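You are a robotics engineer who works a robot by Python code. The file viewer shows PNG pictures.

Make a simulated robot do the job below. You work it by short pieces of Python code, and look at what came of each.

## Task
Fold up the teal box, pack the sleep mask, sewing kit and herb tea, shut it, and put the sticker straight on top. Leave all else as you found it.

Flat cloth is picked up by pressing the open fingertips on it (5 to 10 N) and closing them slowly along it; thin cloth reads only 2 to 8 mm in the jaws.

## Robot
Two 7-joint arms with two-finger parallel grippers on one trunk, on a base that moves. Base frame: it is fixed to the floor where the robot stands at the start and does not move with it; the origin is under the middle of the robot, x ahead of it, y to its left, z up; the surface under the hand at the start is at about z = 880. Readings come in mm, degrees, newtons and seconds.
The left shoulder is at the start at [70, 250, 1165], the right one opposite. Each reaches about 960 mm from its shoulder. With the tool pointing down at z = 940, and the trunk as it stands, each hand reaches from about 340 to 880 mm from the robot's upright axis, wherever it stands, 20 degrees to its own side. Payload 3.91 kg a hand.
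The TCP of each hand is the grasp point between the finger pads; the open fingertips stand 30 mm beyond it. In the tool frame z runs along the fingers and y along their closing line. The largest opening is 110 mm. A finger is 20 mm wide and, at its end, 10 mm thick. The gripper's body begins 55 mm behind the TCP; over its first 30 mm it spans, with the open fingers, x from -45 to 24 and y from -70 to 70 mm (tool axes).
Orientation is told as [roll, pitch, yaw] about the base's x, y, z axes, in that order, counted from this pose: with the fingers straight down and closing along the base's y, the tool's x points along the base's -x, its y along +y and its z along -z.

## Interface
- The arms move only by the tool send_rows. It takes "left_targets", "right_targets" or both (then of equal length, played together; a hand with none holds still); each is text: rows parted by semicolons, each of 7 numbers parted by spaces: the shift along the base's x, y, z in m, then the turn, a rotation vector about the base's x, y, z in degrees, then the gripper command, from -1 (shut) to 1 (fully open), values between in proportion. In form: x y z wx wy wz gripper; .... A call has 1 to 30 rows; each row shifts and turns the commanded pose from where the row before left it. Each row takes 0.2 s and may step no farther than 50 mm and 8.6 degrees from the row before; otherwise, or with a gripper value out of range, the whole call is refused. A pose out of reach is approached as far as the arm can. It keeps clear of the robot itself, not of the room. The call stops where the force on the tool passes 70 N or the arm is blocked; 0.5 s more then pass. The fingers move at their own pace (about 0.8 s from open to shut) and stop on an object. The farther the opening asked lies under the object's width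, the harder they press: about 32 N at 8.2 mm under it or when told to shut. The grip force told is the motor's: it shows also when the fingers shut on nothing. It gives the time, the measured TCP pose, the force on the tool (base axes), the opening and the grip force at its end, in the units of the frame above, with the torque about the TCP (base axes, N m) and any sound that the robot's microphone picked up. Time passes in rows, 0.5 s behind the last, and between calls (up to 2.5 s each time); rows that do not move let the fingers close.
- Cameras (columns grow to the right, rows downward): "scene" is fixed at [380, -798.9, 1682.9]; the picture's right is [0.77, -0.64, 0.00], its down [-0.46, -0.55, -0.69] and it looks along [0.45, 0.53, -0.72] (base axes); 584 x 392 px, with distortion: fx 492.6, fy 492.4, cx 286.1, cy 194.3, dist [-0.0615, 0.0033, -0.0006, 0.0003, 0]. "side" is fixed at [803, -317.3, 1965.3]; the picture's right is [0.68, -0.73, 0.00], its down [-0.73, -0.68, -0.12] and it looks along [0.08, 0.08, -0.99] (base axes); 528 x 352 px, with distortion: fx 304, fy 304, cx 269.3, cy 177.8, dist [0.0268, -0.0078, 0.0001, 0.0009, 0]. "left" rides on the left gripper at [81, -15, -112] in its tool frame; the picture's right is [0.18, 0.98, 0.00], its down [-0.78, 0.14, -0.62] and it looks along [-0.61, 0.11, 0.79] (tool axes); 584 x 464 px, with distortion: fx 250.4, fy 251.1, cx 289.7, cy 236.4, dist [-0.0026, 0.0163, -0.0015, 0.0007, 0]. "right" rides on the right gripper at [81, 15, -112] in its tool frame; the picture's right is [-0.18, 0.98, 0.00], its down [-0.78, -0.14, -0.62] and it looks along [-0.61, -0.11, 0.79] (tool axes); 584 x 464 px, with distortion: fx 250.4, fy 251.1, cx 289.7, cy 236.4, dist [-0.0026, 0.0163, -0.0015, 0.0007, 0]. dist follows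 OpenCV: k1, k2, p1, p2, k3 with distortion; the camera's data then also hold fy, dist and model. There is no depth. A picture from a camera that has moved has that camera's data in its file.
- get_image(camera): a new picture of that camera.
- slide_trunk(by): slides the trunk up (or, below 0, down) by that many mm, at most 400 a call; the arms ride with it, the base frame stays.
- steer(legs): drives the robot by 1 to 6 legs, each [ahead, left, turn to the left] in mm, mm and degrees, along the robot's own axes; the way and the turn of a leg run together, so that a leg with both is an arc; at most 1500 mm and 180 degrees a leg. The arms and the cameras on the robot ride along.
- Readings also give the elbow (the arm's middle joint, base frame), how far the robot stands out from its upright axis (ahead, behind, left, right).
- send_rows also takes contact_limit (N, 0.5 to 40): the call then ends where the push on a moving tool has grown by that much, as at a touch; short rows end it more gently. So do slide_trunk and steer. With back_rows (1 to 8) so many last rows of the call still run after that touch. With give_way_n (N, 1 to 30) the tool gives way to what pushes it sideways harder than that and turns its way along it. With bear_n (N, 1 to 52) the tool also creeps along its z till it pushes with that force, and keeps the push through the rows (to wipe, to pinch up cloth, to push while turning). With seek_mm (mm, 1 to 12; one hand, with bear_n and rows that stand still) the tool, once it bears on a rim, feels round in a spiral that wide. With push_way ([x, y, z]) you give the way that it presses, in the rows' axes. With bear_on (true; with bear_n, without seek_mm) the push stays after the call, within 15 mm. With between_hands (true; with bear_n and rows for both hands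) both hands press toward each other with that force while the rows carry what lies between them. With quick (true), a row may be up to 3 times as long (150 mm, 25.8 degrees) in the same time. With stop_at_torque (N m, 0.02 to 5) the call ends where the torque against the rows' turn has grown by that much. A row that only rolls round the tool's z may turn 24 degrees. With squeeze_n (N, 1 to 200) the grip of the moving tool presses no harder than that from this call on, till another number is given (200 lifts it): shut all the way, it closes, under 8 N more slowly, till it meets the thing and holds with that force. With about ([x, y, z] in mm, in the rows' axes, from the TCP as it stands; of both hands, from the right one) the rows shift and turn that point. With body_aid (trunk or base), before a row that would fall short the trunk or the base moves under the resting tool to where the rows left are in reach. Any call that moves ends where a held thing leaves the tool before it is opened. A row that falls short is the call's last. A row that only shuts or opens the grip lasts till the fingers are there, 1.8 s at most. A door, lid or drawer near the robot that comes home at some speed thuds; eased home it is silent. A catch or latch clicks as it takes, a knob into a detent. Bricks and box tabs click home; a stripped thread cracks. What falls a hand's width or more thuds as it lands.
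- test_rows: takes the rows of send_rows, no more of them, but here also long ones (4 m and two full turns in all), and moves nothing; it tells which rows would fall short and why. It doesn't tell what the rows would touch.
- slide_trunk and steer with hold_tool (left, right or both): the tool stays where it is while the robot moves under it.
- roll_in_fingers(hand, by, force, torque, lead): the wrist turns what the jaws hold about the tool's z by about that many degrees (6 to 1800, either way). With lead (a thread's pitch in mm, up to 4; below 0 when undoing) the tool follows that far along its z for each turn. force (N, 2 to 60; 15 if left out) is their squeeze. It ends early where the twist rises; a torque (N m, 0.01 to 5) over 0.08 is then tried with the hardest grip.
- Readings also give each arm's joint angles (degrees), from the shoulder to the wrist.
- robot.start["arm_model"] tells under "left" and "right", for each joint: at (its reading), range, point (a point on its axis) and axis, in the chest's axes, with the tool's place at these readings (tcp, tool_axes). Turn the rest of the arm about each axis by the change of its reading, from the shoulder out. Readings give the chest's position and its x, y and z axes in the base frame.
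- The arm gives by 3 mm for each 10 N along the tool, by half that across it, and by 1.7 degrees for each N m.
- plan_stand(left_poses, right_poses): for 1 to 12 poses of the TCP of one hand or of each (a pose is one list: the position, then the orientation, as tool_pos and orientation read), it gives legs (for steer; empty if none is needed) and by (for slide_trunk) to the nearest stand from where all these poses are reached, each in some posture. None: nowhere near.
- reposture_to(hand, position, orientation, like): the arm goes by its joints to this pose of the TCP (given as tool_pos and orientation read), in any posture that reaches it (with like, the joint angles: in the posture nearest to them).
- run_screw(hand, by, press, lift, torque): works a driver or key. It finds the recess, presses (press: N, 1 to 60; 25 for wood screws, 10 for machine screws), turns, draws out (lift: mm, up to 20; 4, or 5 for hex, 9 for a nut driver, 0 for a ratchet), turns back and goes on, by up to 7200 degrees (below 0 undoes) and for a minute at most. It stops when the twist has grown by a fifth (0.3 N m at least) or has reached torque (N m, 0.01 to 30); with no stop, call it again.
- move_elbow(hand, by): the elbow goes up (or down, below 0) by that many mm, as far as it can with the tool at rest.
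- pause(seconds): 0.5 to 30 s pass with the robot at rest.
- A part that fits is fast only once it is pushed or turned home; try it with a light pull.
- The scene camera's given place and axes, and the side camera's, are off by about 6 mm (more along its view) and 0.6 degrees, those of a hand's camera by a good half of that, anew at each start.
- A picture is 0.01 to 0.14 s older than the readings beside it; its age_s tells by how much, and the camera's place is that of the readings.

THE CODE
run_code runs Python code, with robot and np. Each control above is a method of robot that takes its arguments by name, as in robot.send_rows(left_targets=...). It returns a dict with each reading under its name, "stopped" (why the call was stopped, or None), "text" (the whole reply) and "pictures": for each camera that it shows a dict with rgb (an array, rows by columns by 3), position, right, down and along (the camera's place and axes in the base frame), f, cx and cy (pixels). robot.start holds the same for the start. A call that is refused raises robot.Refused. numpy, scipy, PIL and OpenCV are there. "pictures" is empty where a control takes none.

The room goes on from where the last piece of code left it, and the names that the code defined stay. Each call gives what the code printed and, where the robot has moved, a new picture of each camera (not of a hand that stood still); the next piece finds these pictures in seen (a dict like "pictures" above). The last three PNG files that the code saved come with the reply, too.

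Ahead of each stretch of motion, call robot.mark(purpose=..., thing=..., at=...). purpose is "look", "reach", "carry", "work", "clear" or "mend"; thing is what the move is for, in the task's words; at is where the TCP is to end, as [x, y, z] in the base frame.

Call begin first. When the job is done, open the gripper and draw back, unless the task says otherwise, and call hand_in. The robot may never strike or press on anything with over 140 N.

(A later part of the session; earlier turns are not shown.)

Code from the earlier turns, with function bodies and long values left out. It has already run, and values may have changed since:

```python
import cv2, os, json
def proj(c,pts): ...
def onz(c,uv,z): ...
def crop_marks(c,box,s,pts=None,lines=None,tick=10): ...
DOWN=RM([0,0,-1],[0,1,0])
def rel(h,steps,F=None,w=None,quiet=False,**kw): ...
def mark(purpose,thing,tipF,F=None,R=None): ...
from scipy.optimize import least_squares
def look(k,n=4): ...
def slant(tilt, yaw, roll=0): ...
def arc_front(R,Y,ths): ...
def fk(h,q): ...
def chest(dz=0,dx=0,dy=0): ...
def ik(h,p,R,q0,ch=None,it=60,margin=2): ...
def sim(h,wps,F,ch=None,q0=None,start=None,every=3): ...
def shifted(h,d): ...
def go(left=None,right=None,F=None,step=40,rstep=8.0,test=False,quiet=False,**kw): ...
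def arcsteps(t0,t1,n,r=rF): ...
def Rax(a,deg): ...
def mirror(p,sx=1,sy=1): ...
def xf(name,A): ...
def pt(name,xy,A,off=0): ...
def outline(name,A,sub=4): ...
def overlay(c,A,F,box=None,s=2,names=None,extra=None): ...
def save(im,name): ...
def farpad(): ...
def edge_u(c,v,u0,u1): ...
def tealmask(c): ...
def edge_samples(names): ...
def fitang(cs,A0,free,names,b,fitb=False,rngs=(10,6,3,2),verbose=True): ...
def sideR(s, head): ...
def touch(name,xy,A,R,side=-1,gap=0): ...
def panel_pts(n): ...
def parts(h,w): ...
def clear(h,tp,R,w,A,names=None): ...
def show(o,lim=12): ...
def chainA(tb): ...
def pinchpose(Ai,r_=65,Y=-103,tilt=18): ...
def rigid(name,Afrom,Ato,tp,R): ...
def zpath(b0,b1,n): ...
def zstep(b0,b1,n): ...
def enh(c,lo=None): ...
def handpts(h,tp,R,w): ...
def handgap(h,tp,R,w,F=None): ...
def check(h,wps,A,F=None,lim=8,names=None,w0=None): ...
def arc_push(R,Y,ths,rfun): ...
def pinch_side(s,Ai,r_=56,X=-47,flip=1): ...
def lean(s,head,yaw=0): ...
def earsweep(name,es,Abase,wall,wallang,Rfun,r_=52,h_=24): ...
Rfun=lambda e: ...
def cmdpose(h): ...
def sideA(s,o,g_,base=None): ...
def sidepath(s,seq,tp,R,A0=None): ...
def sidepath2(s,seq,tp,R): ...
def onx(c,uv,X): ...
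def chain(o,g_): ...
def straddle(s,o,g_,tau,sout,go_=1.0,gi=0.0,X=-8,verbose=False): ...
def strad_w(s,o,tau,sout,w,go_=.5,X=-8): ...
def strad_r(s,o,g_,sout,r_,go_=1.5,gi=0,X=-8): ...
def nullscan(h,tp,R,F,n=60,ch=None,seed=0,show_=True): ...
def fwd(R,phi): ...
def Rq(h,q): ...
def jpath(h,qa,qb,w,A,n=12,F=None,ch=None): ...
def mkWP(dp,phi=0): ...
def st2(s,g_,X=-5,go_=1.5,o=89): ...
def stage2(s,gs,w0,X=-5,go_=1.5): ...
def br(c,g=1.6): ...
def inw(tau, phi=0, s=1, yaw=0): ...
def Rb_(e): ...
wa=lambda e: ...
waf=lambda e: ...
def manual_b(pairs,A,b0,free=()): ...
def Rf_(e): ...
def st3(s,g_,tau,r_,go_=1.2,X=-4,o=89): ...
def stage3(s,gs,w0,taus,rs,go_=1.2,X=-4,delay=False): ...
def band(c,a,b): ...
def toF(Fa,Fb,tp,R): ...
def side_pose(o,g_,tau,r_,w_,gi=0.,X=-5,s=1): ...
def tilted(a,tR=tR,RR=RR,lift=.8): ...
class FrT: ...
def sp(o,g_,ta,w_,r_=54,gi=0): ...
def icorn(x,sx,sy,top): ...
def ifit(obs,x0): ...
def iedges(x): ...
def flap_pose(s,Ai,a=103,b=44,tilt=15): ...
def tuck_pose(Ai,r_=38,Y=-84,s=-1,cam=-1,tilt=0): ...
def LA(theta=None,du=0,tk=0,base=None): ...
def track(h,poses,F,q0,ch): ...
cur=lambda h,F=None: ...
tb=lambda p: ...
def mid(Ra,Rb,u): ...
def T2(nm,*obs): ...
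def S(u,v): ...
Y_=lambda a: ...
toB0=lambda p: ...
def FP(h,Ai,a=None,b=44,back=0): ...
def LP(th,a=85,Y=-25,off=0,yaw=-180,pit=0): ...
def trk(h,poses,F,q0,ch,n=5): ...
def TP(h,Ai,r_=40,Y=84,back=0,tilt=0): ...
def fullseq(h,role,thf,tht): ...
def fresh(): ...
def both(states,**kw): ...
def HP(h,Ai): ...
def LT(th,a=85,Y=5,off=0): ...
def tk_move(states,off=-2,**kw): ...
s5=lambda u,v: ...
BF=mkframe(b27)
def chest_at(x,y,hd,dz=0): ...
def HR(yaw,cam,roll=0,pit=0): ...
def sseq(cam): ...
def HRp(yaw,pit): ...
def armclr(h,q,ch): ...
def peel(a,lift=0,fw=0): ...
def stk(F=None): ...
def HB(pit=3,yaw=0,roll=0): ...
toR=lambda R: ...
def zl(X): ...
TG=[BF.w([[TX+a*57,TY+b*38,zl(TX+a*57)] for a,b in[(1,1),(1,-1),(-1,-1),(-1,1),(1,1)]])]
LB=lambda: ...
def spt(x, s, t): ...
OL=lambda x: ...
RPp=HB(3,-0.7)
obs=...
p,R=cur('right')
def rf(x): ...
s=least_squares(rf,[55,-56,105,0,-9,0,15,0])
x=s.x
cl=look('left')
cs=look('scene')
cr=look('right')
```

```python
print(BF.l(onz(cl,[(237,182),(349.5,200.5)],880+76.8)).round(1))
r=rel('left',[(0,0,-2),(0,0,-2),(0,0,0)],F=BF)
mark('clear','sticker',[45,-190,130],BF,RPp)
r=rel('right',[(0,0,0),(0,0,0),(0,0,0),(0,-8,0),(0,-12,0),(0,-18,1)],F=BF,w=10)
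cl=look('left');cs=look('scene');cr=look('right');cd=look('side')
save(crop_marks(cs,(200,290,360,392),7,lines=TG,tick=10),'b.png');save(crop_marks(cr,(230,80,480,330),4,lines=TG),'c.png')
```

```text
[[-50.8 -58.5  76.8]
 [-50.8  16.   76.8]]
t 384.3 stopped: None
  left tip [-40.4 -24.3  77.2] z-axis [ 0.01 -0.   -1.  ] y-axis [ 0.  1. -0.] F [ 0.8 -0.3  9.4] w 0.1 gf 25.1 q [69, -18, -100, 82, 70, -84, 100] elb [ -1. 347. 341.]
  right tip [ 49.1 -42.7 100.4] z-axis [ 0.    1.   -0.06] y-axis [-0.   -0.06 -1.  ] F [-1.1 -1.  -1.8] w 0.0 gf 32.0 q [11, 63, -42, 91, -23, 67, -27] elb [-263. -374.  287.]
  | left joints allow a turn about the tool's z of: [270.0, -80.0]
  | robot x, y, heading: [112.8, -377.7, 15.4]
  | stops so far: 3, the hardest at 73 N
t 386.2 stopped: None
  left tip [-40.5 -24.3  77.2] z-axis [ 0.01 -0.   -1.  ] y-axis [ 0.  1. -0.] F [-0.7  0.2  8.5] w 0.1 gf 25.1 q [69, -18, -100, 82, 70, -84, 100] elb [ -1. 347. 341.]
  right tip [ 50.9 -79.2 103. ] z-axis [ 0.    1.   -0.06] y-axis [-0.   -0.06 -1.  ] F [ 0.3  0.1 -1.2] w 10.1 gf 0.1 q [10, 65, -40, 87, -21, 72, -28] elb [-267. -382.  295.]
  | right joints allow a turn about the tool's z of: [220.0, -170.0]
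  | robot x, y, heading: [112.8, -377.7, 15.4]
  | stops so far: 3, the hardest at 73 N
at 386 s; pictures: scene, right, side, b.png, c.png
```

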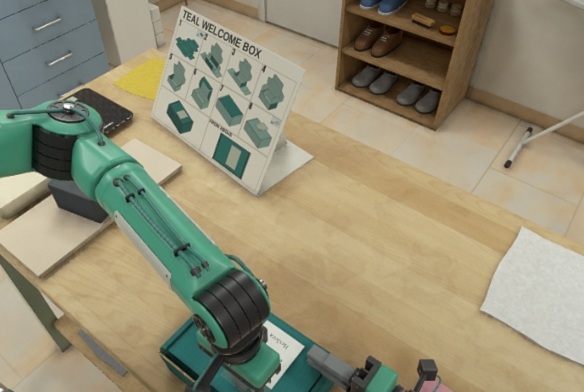

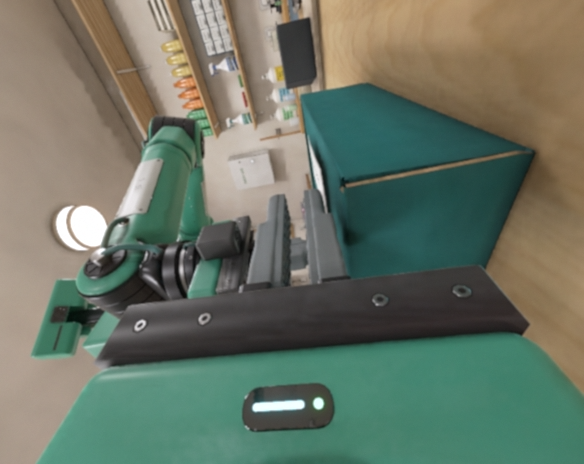

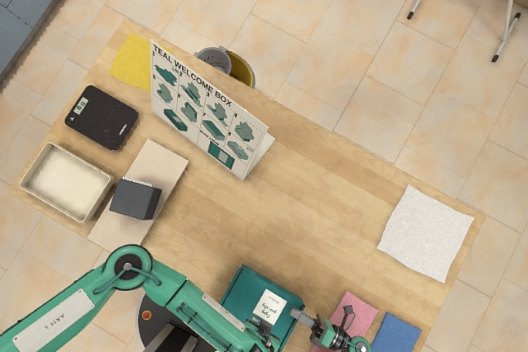

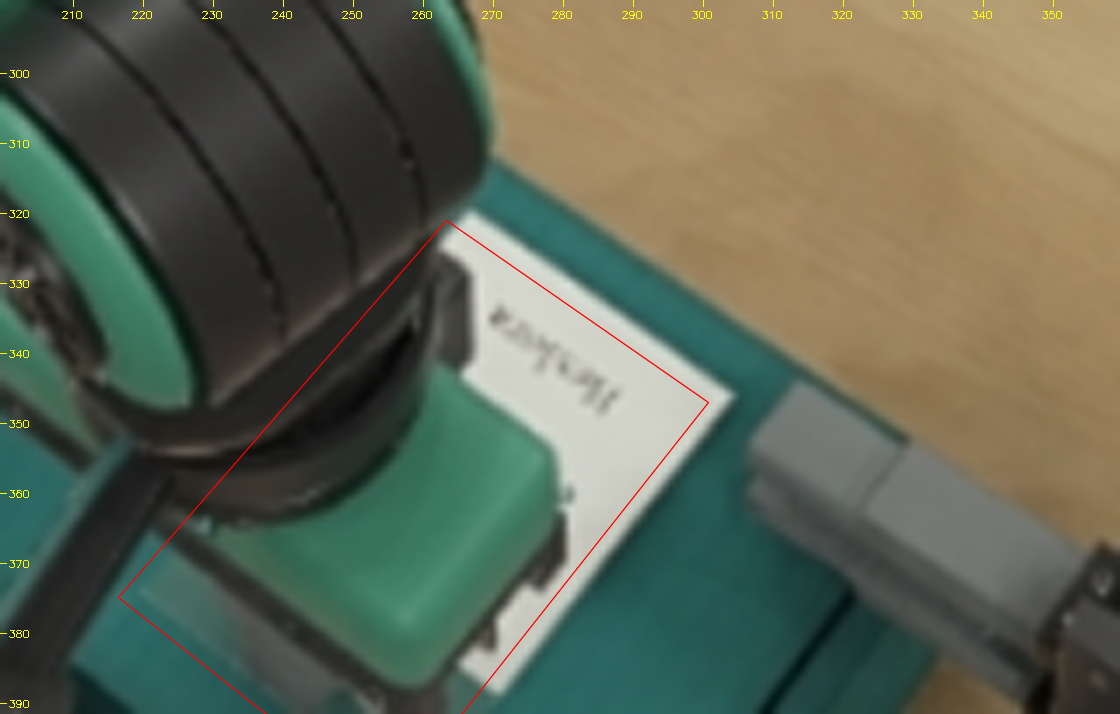

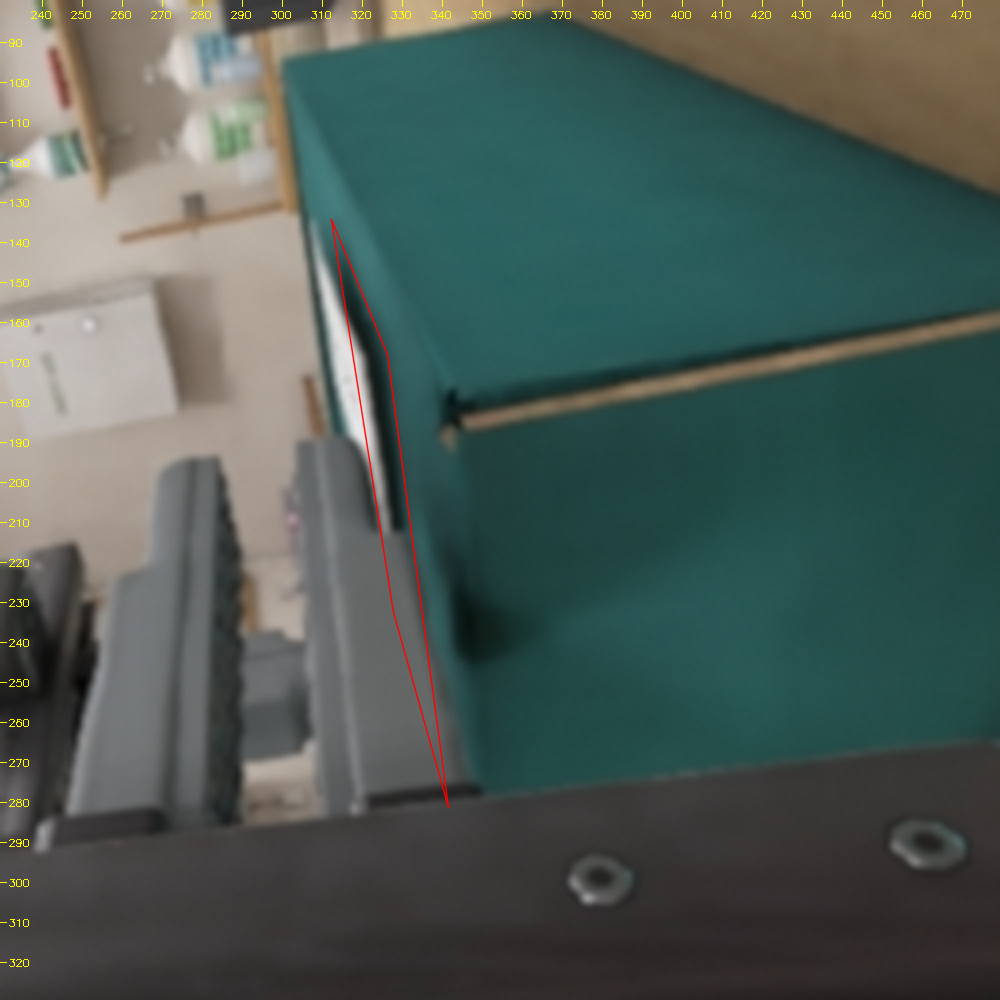

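```python
for X in(6,45):
    mark('work','sticker',[X,-22,zl(X)],BF,DOWN)
    r=rel('left',[(0,0,6),(4,0,7)],F=BF,quiet=True)
    wl=[([X-8,-22,zl(X)+13],DOWN,None,20),([X,-22,zl(X)+6],DOWN,None,12),([X,-22,zl(X)-4],DOWN,None,3.4),([X,-22,zl(X)-4],DOWN,None),([X,-22,zl(X)-4],DOWN,None)]
    if not go(left=wl,F=BF,test=True): break
    r=go(left=wl,F=BF)
    cr=look('right');save(crop_marks(cr,(270,80,400,260),5),'p%d.png'%X)
```

```text
8 rows: every row is in reach
t 388.7 stopped: None
  left tip [  6.3 -20.7  79.7] z-axis [ 0. -0. -1.] y-axis [0. 1. 0.] F [-1.4  3.  15. ] w 0.1 gf 25.3 q [70, -18, -98, 76, 71, -84, 93] elb [  2. 348. 342.]
  right tip [ 49.3 -79.9 102.7] z-axis [ 0.    1.   -0.06] y-axis [-0.   -0.06 -1.  ] F [-0.1 -0.8 -0.2] w 10.1 gf 0.1 q [10, 65, -40, 87, -21, 72, -28] elb [-264. -383.  299.]
  | left joints allow a turn about the tool's z of: [260.0, -80.0]
  | robot x, y, heading: [112.8, -377.7, 15.4]
  | stops so far: 3, the hardest at 73 N
8 rows: every row is in reach
t 391.4 stopped: None
  left tip [ 45.8 -20.8  80.1] z-axis [ 0.  0. -1.] y-axis [-0.01  1.    0.  ] F [-0.4  2.4  9.8] w 0.1 gf 24.8 q [71, -18, -97, 70, 73, -83, 87] elb [  3. 349. 354.]
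  right tip [ 51.1 -79.1 103.6] z-axis [ 0.    1.   -0.06] y-axis [-0.   -0.06 -1.  ] F [-0.2  0.6  1.3] w 10.1 gf 0.0 q [10, 65, -40, 87, -21, 72, -28] elb [-263. -382.  296.]
  | left joints allow a turn about the tool's z of: [260.0, -90.0]
  | robot x, y, heading: [112.8, -377.7, 15.4]
  | stops so far: 3, the hardest at 73 N
at 391 s; pictures: scene, left, side, p6.png, p45.png
```

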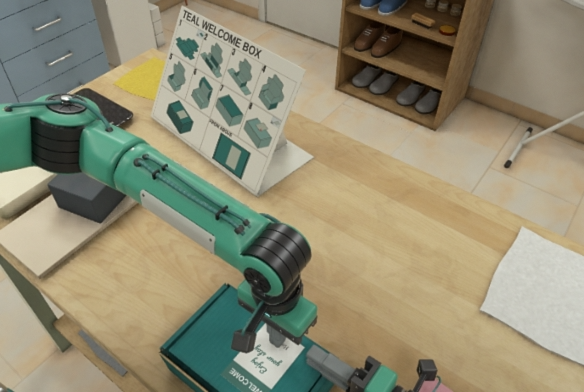

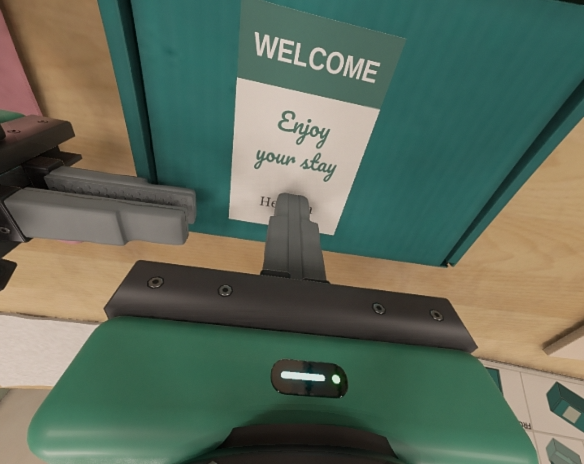

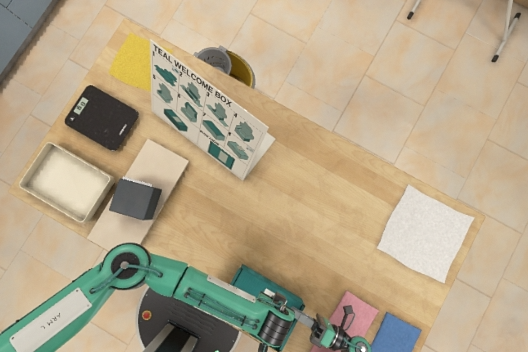

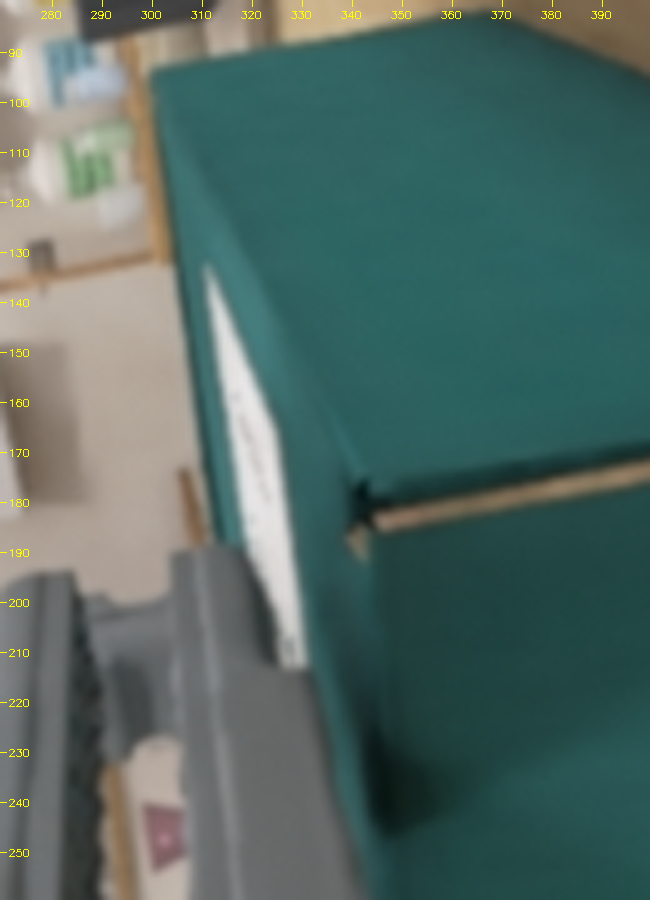

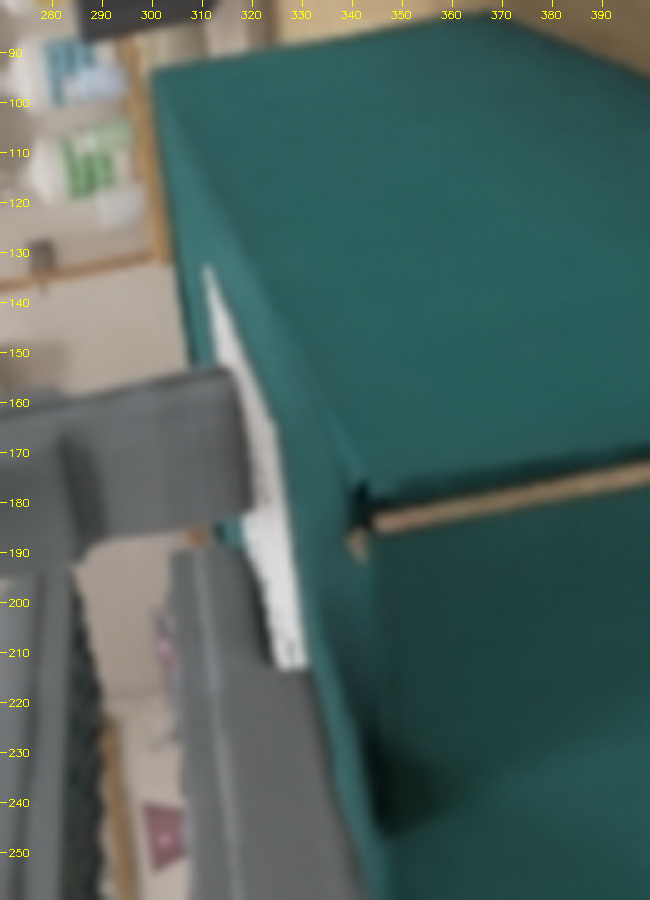

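```python
mark('clear','teal box',[-30,90,235],BF,DOWN)
pR,RR=cur('right')
wl=[([45,-21,92],DOWN,0,8),([35,-10,135],DOWN,60),([-30,90,235],DOWN,110)]
wr=[(pR+[0,-25,14],RR,10,16),(pR+[-4,-62,50],RR,60),(pR+[-25,-130,120],RR,110)]
if go(left=wl,right=wr,F=BF,test=True): r=go(left=wl,right=wr,F=BF)
cl=look('left');cs=look('scene');cr=look('right');cd=look('side')
save(crop_marks(cl,(40,20,400,280),3.5,lines=TG,tick=20),'a.png');save(crop_marks(cs,(140,260,380,392),5,tick=20),'b.png');save(crop_marks(cd,(200,250,330,352),8,tick=20),'c.png')
```

```text
9 rows: every row is in reach
t 394.2 stopped: None
  left tip [-31.   93.7 237.5] z-axis [ 0.  0. -1.] y-axis [0. 1. 0.] F [0.3 0.  0.8] w 109.5 gf 0.0 q [81, -2, -86, 107, 83, -97, 105] elb [ 40. 461. 420.]
  right tip [  24.4 -209.4  222.1] z-axis [ 0.    1.   -0.06] y-axis [-0.   -0.06 -1.  ] F [-0.3 -0.1  0.5] w 109.4 gf 0.1 q [2, 86, -34, 88, -4, 85, -33] elb [-289. -430.  437.]
  | left joints allow a turn about the tool's z of: [270.0, -70.0]
  | right joints allow a turn about the tool's z of: [200.0, -180.0]
  | robot x, y, heading: [112.8, -377.7, 15.4]
  | stops so far: 3, the hardest at 73 N
at 394 s; pictures: scene, right, left, side, a.png, b.png, c.png
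```

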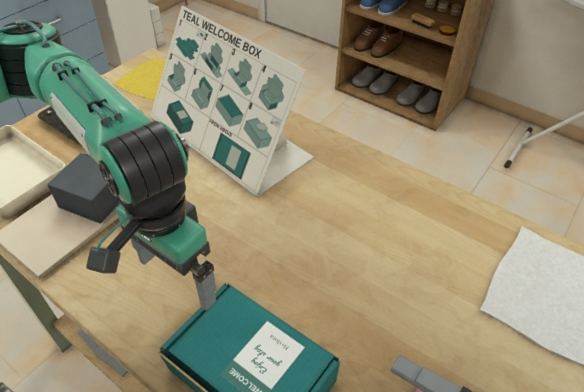

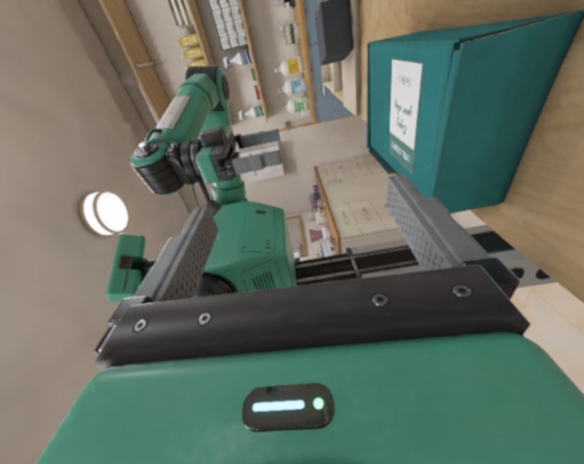

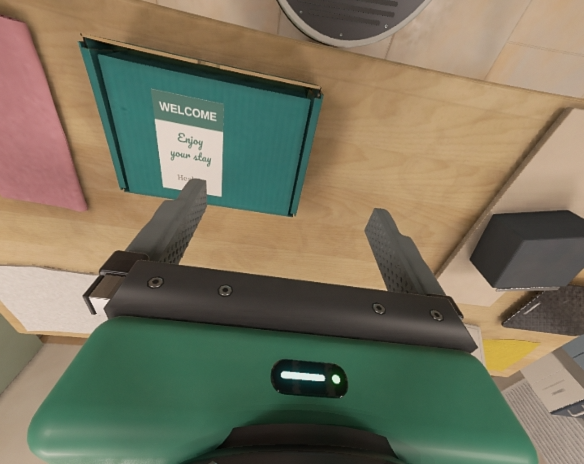

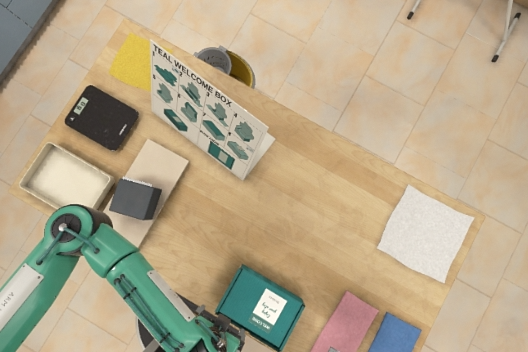

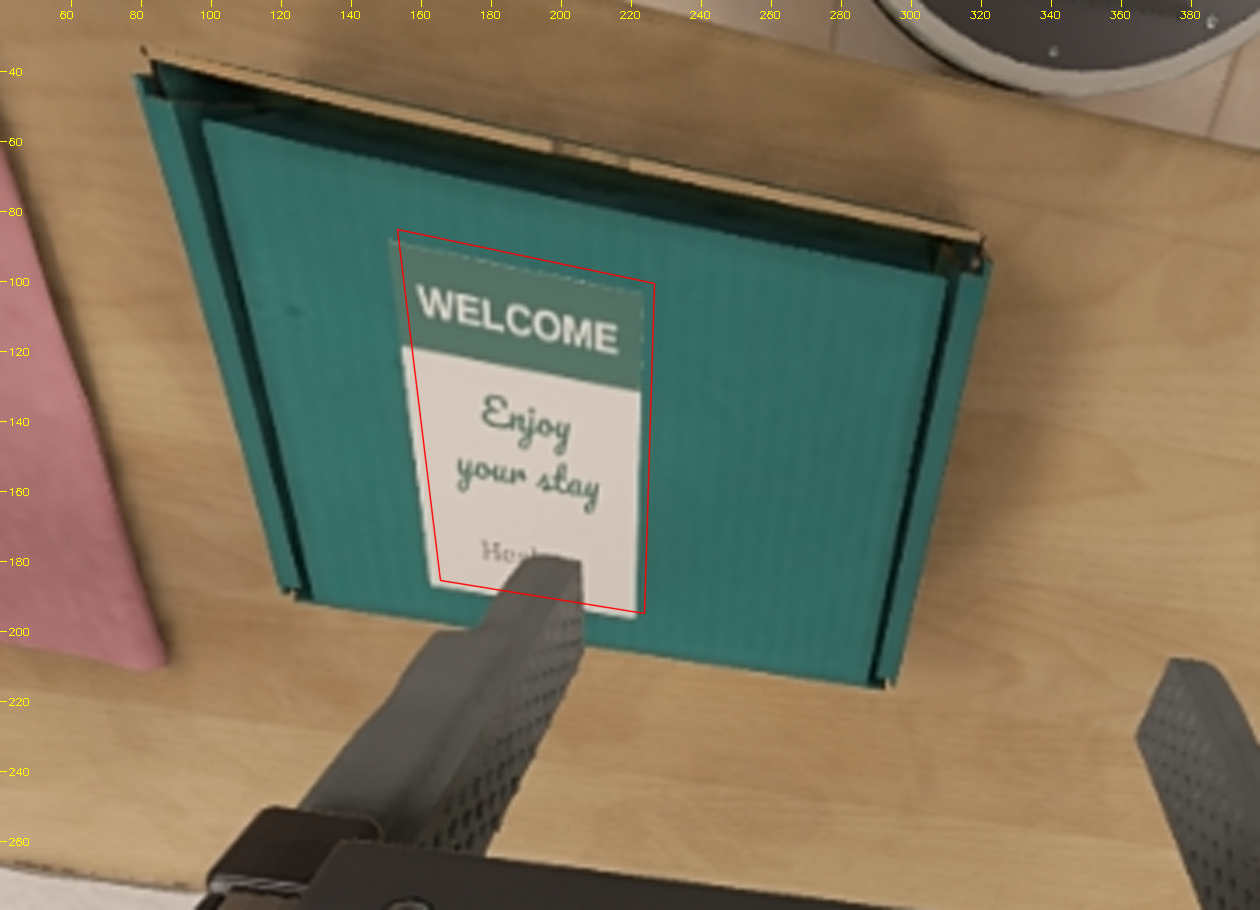

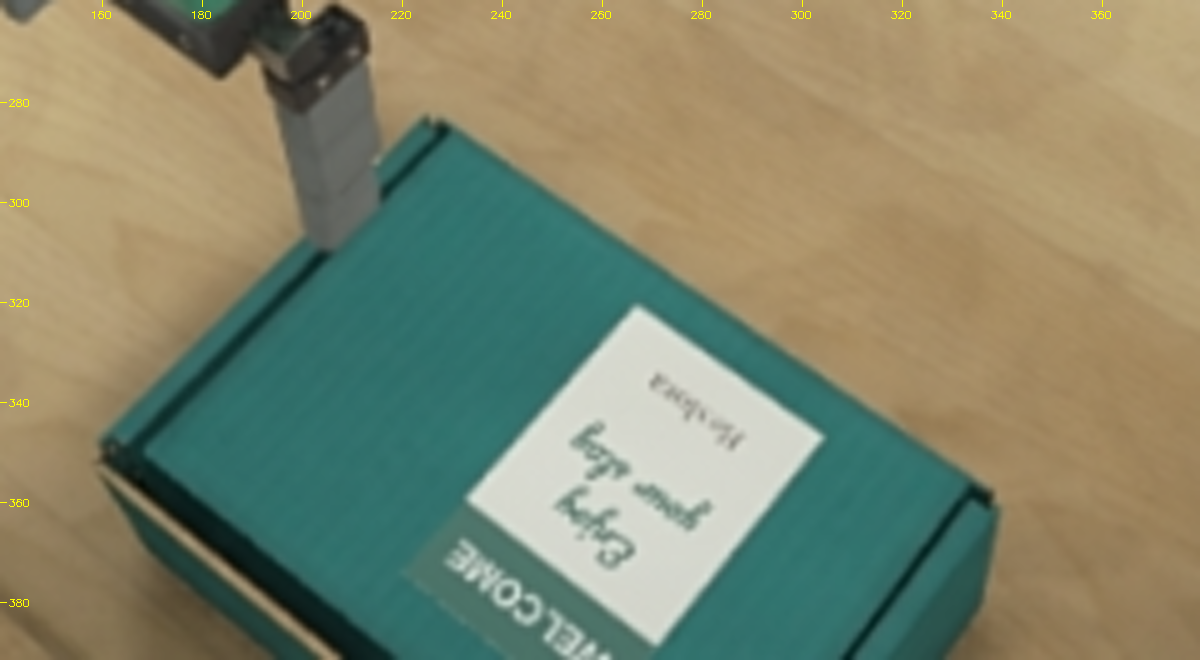

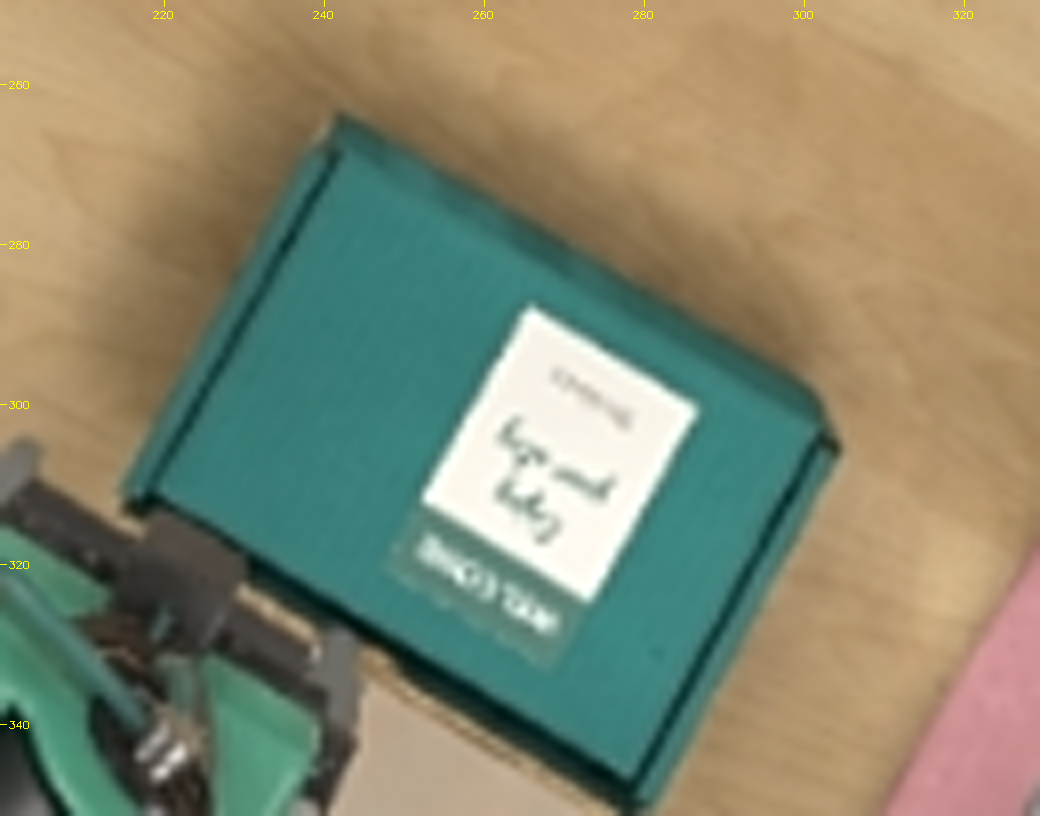

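```python
def onlid(uv):
    z=np.full(len(uv),78.)
    P=np.array([BF.l(onz(cl,u,880+78))[0] for u in uv]);return np.array([BF.l(onz(cl,u,880+zl(p[0])))[0] for u,p in zip(uv,P)])[:,:2]
LD=onlid([(97.5,54),(310,100),(288.5,215.7),(128.5,191)]);SK=onlid([(150.5,87.7),(223.7,103),(221.3,196),(163,186.5)])
ang=lambda P:np.degrees(np.mean([np.arctan2(*(P[3]-P[0])[::-1]),np.arctan2(*(P[2]-P[1])[::-1]),np.arctan2(*(P[1]-P[0])[::-1])-np.pi/2,np.arctan2(*(P[2]-P[3])[::-1])-np.pi/2]))
print('sticker angle to lid',round(ang(SK)-ang(LD),2),'offset',(SK.mean(0)-LD.mean(0)).round(1))
s0=robot.start['pictures']
save(cv2.resize(np.hstack([s0['side']['rgb'],cd['rgb']]),None,fx=1.5,fy=1.5),'a.png');save(cv2.resize(np.hstack([s0['scene']['rgb'],cs['rgb']]),None,fx=1.3,fy=1.3),'b.png')
```

```text
sticker angle to lid -0.45 offset [  2.4 -23.8]
at 394 s; pictures: a.png, b.png
```

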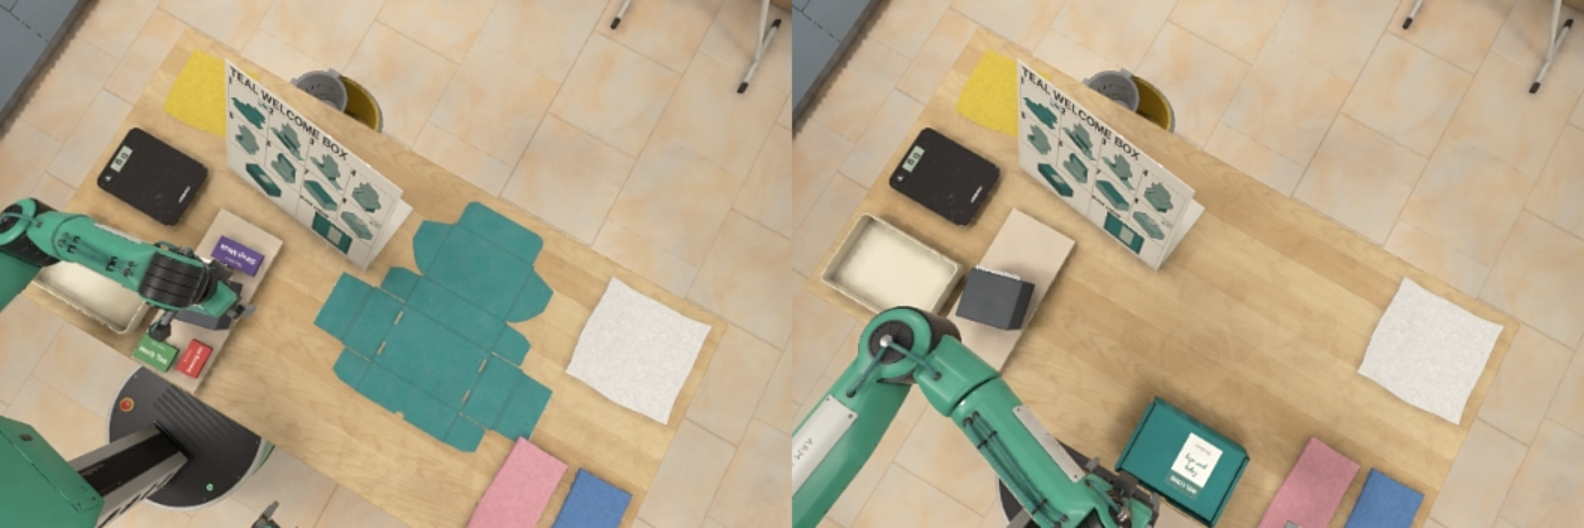

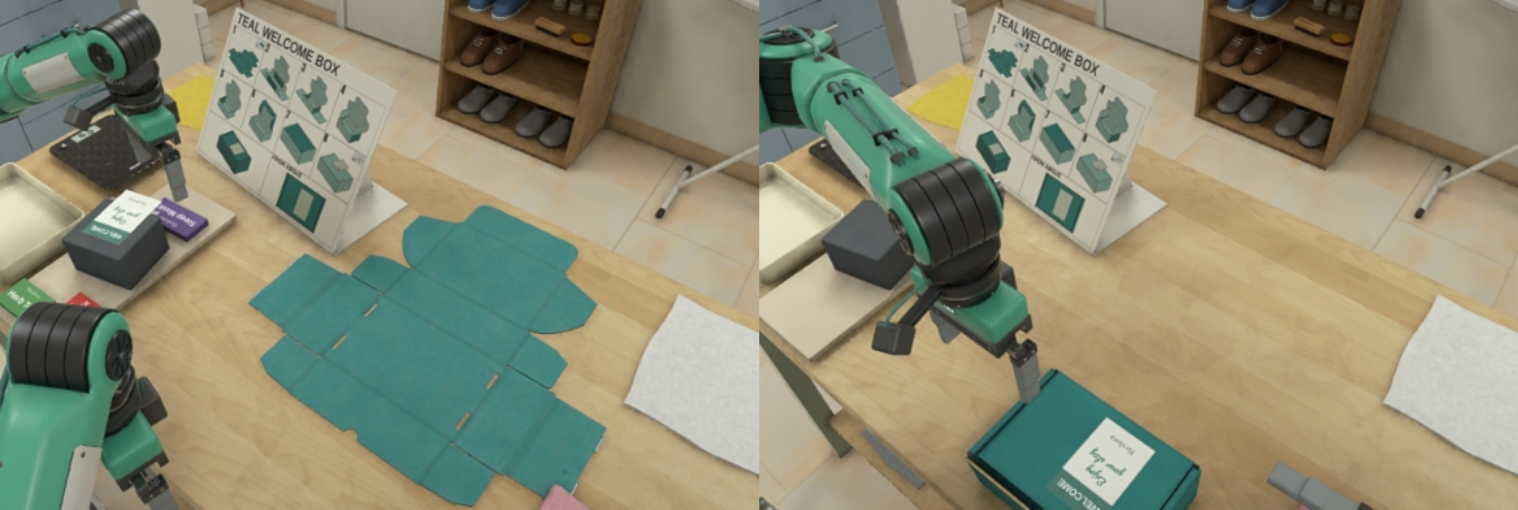

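Request:
hand_in()

```text
Handed in.
```

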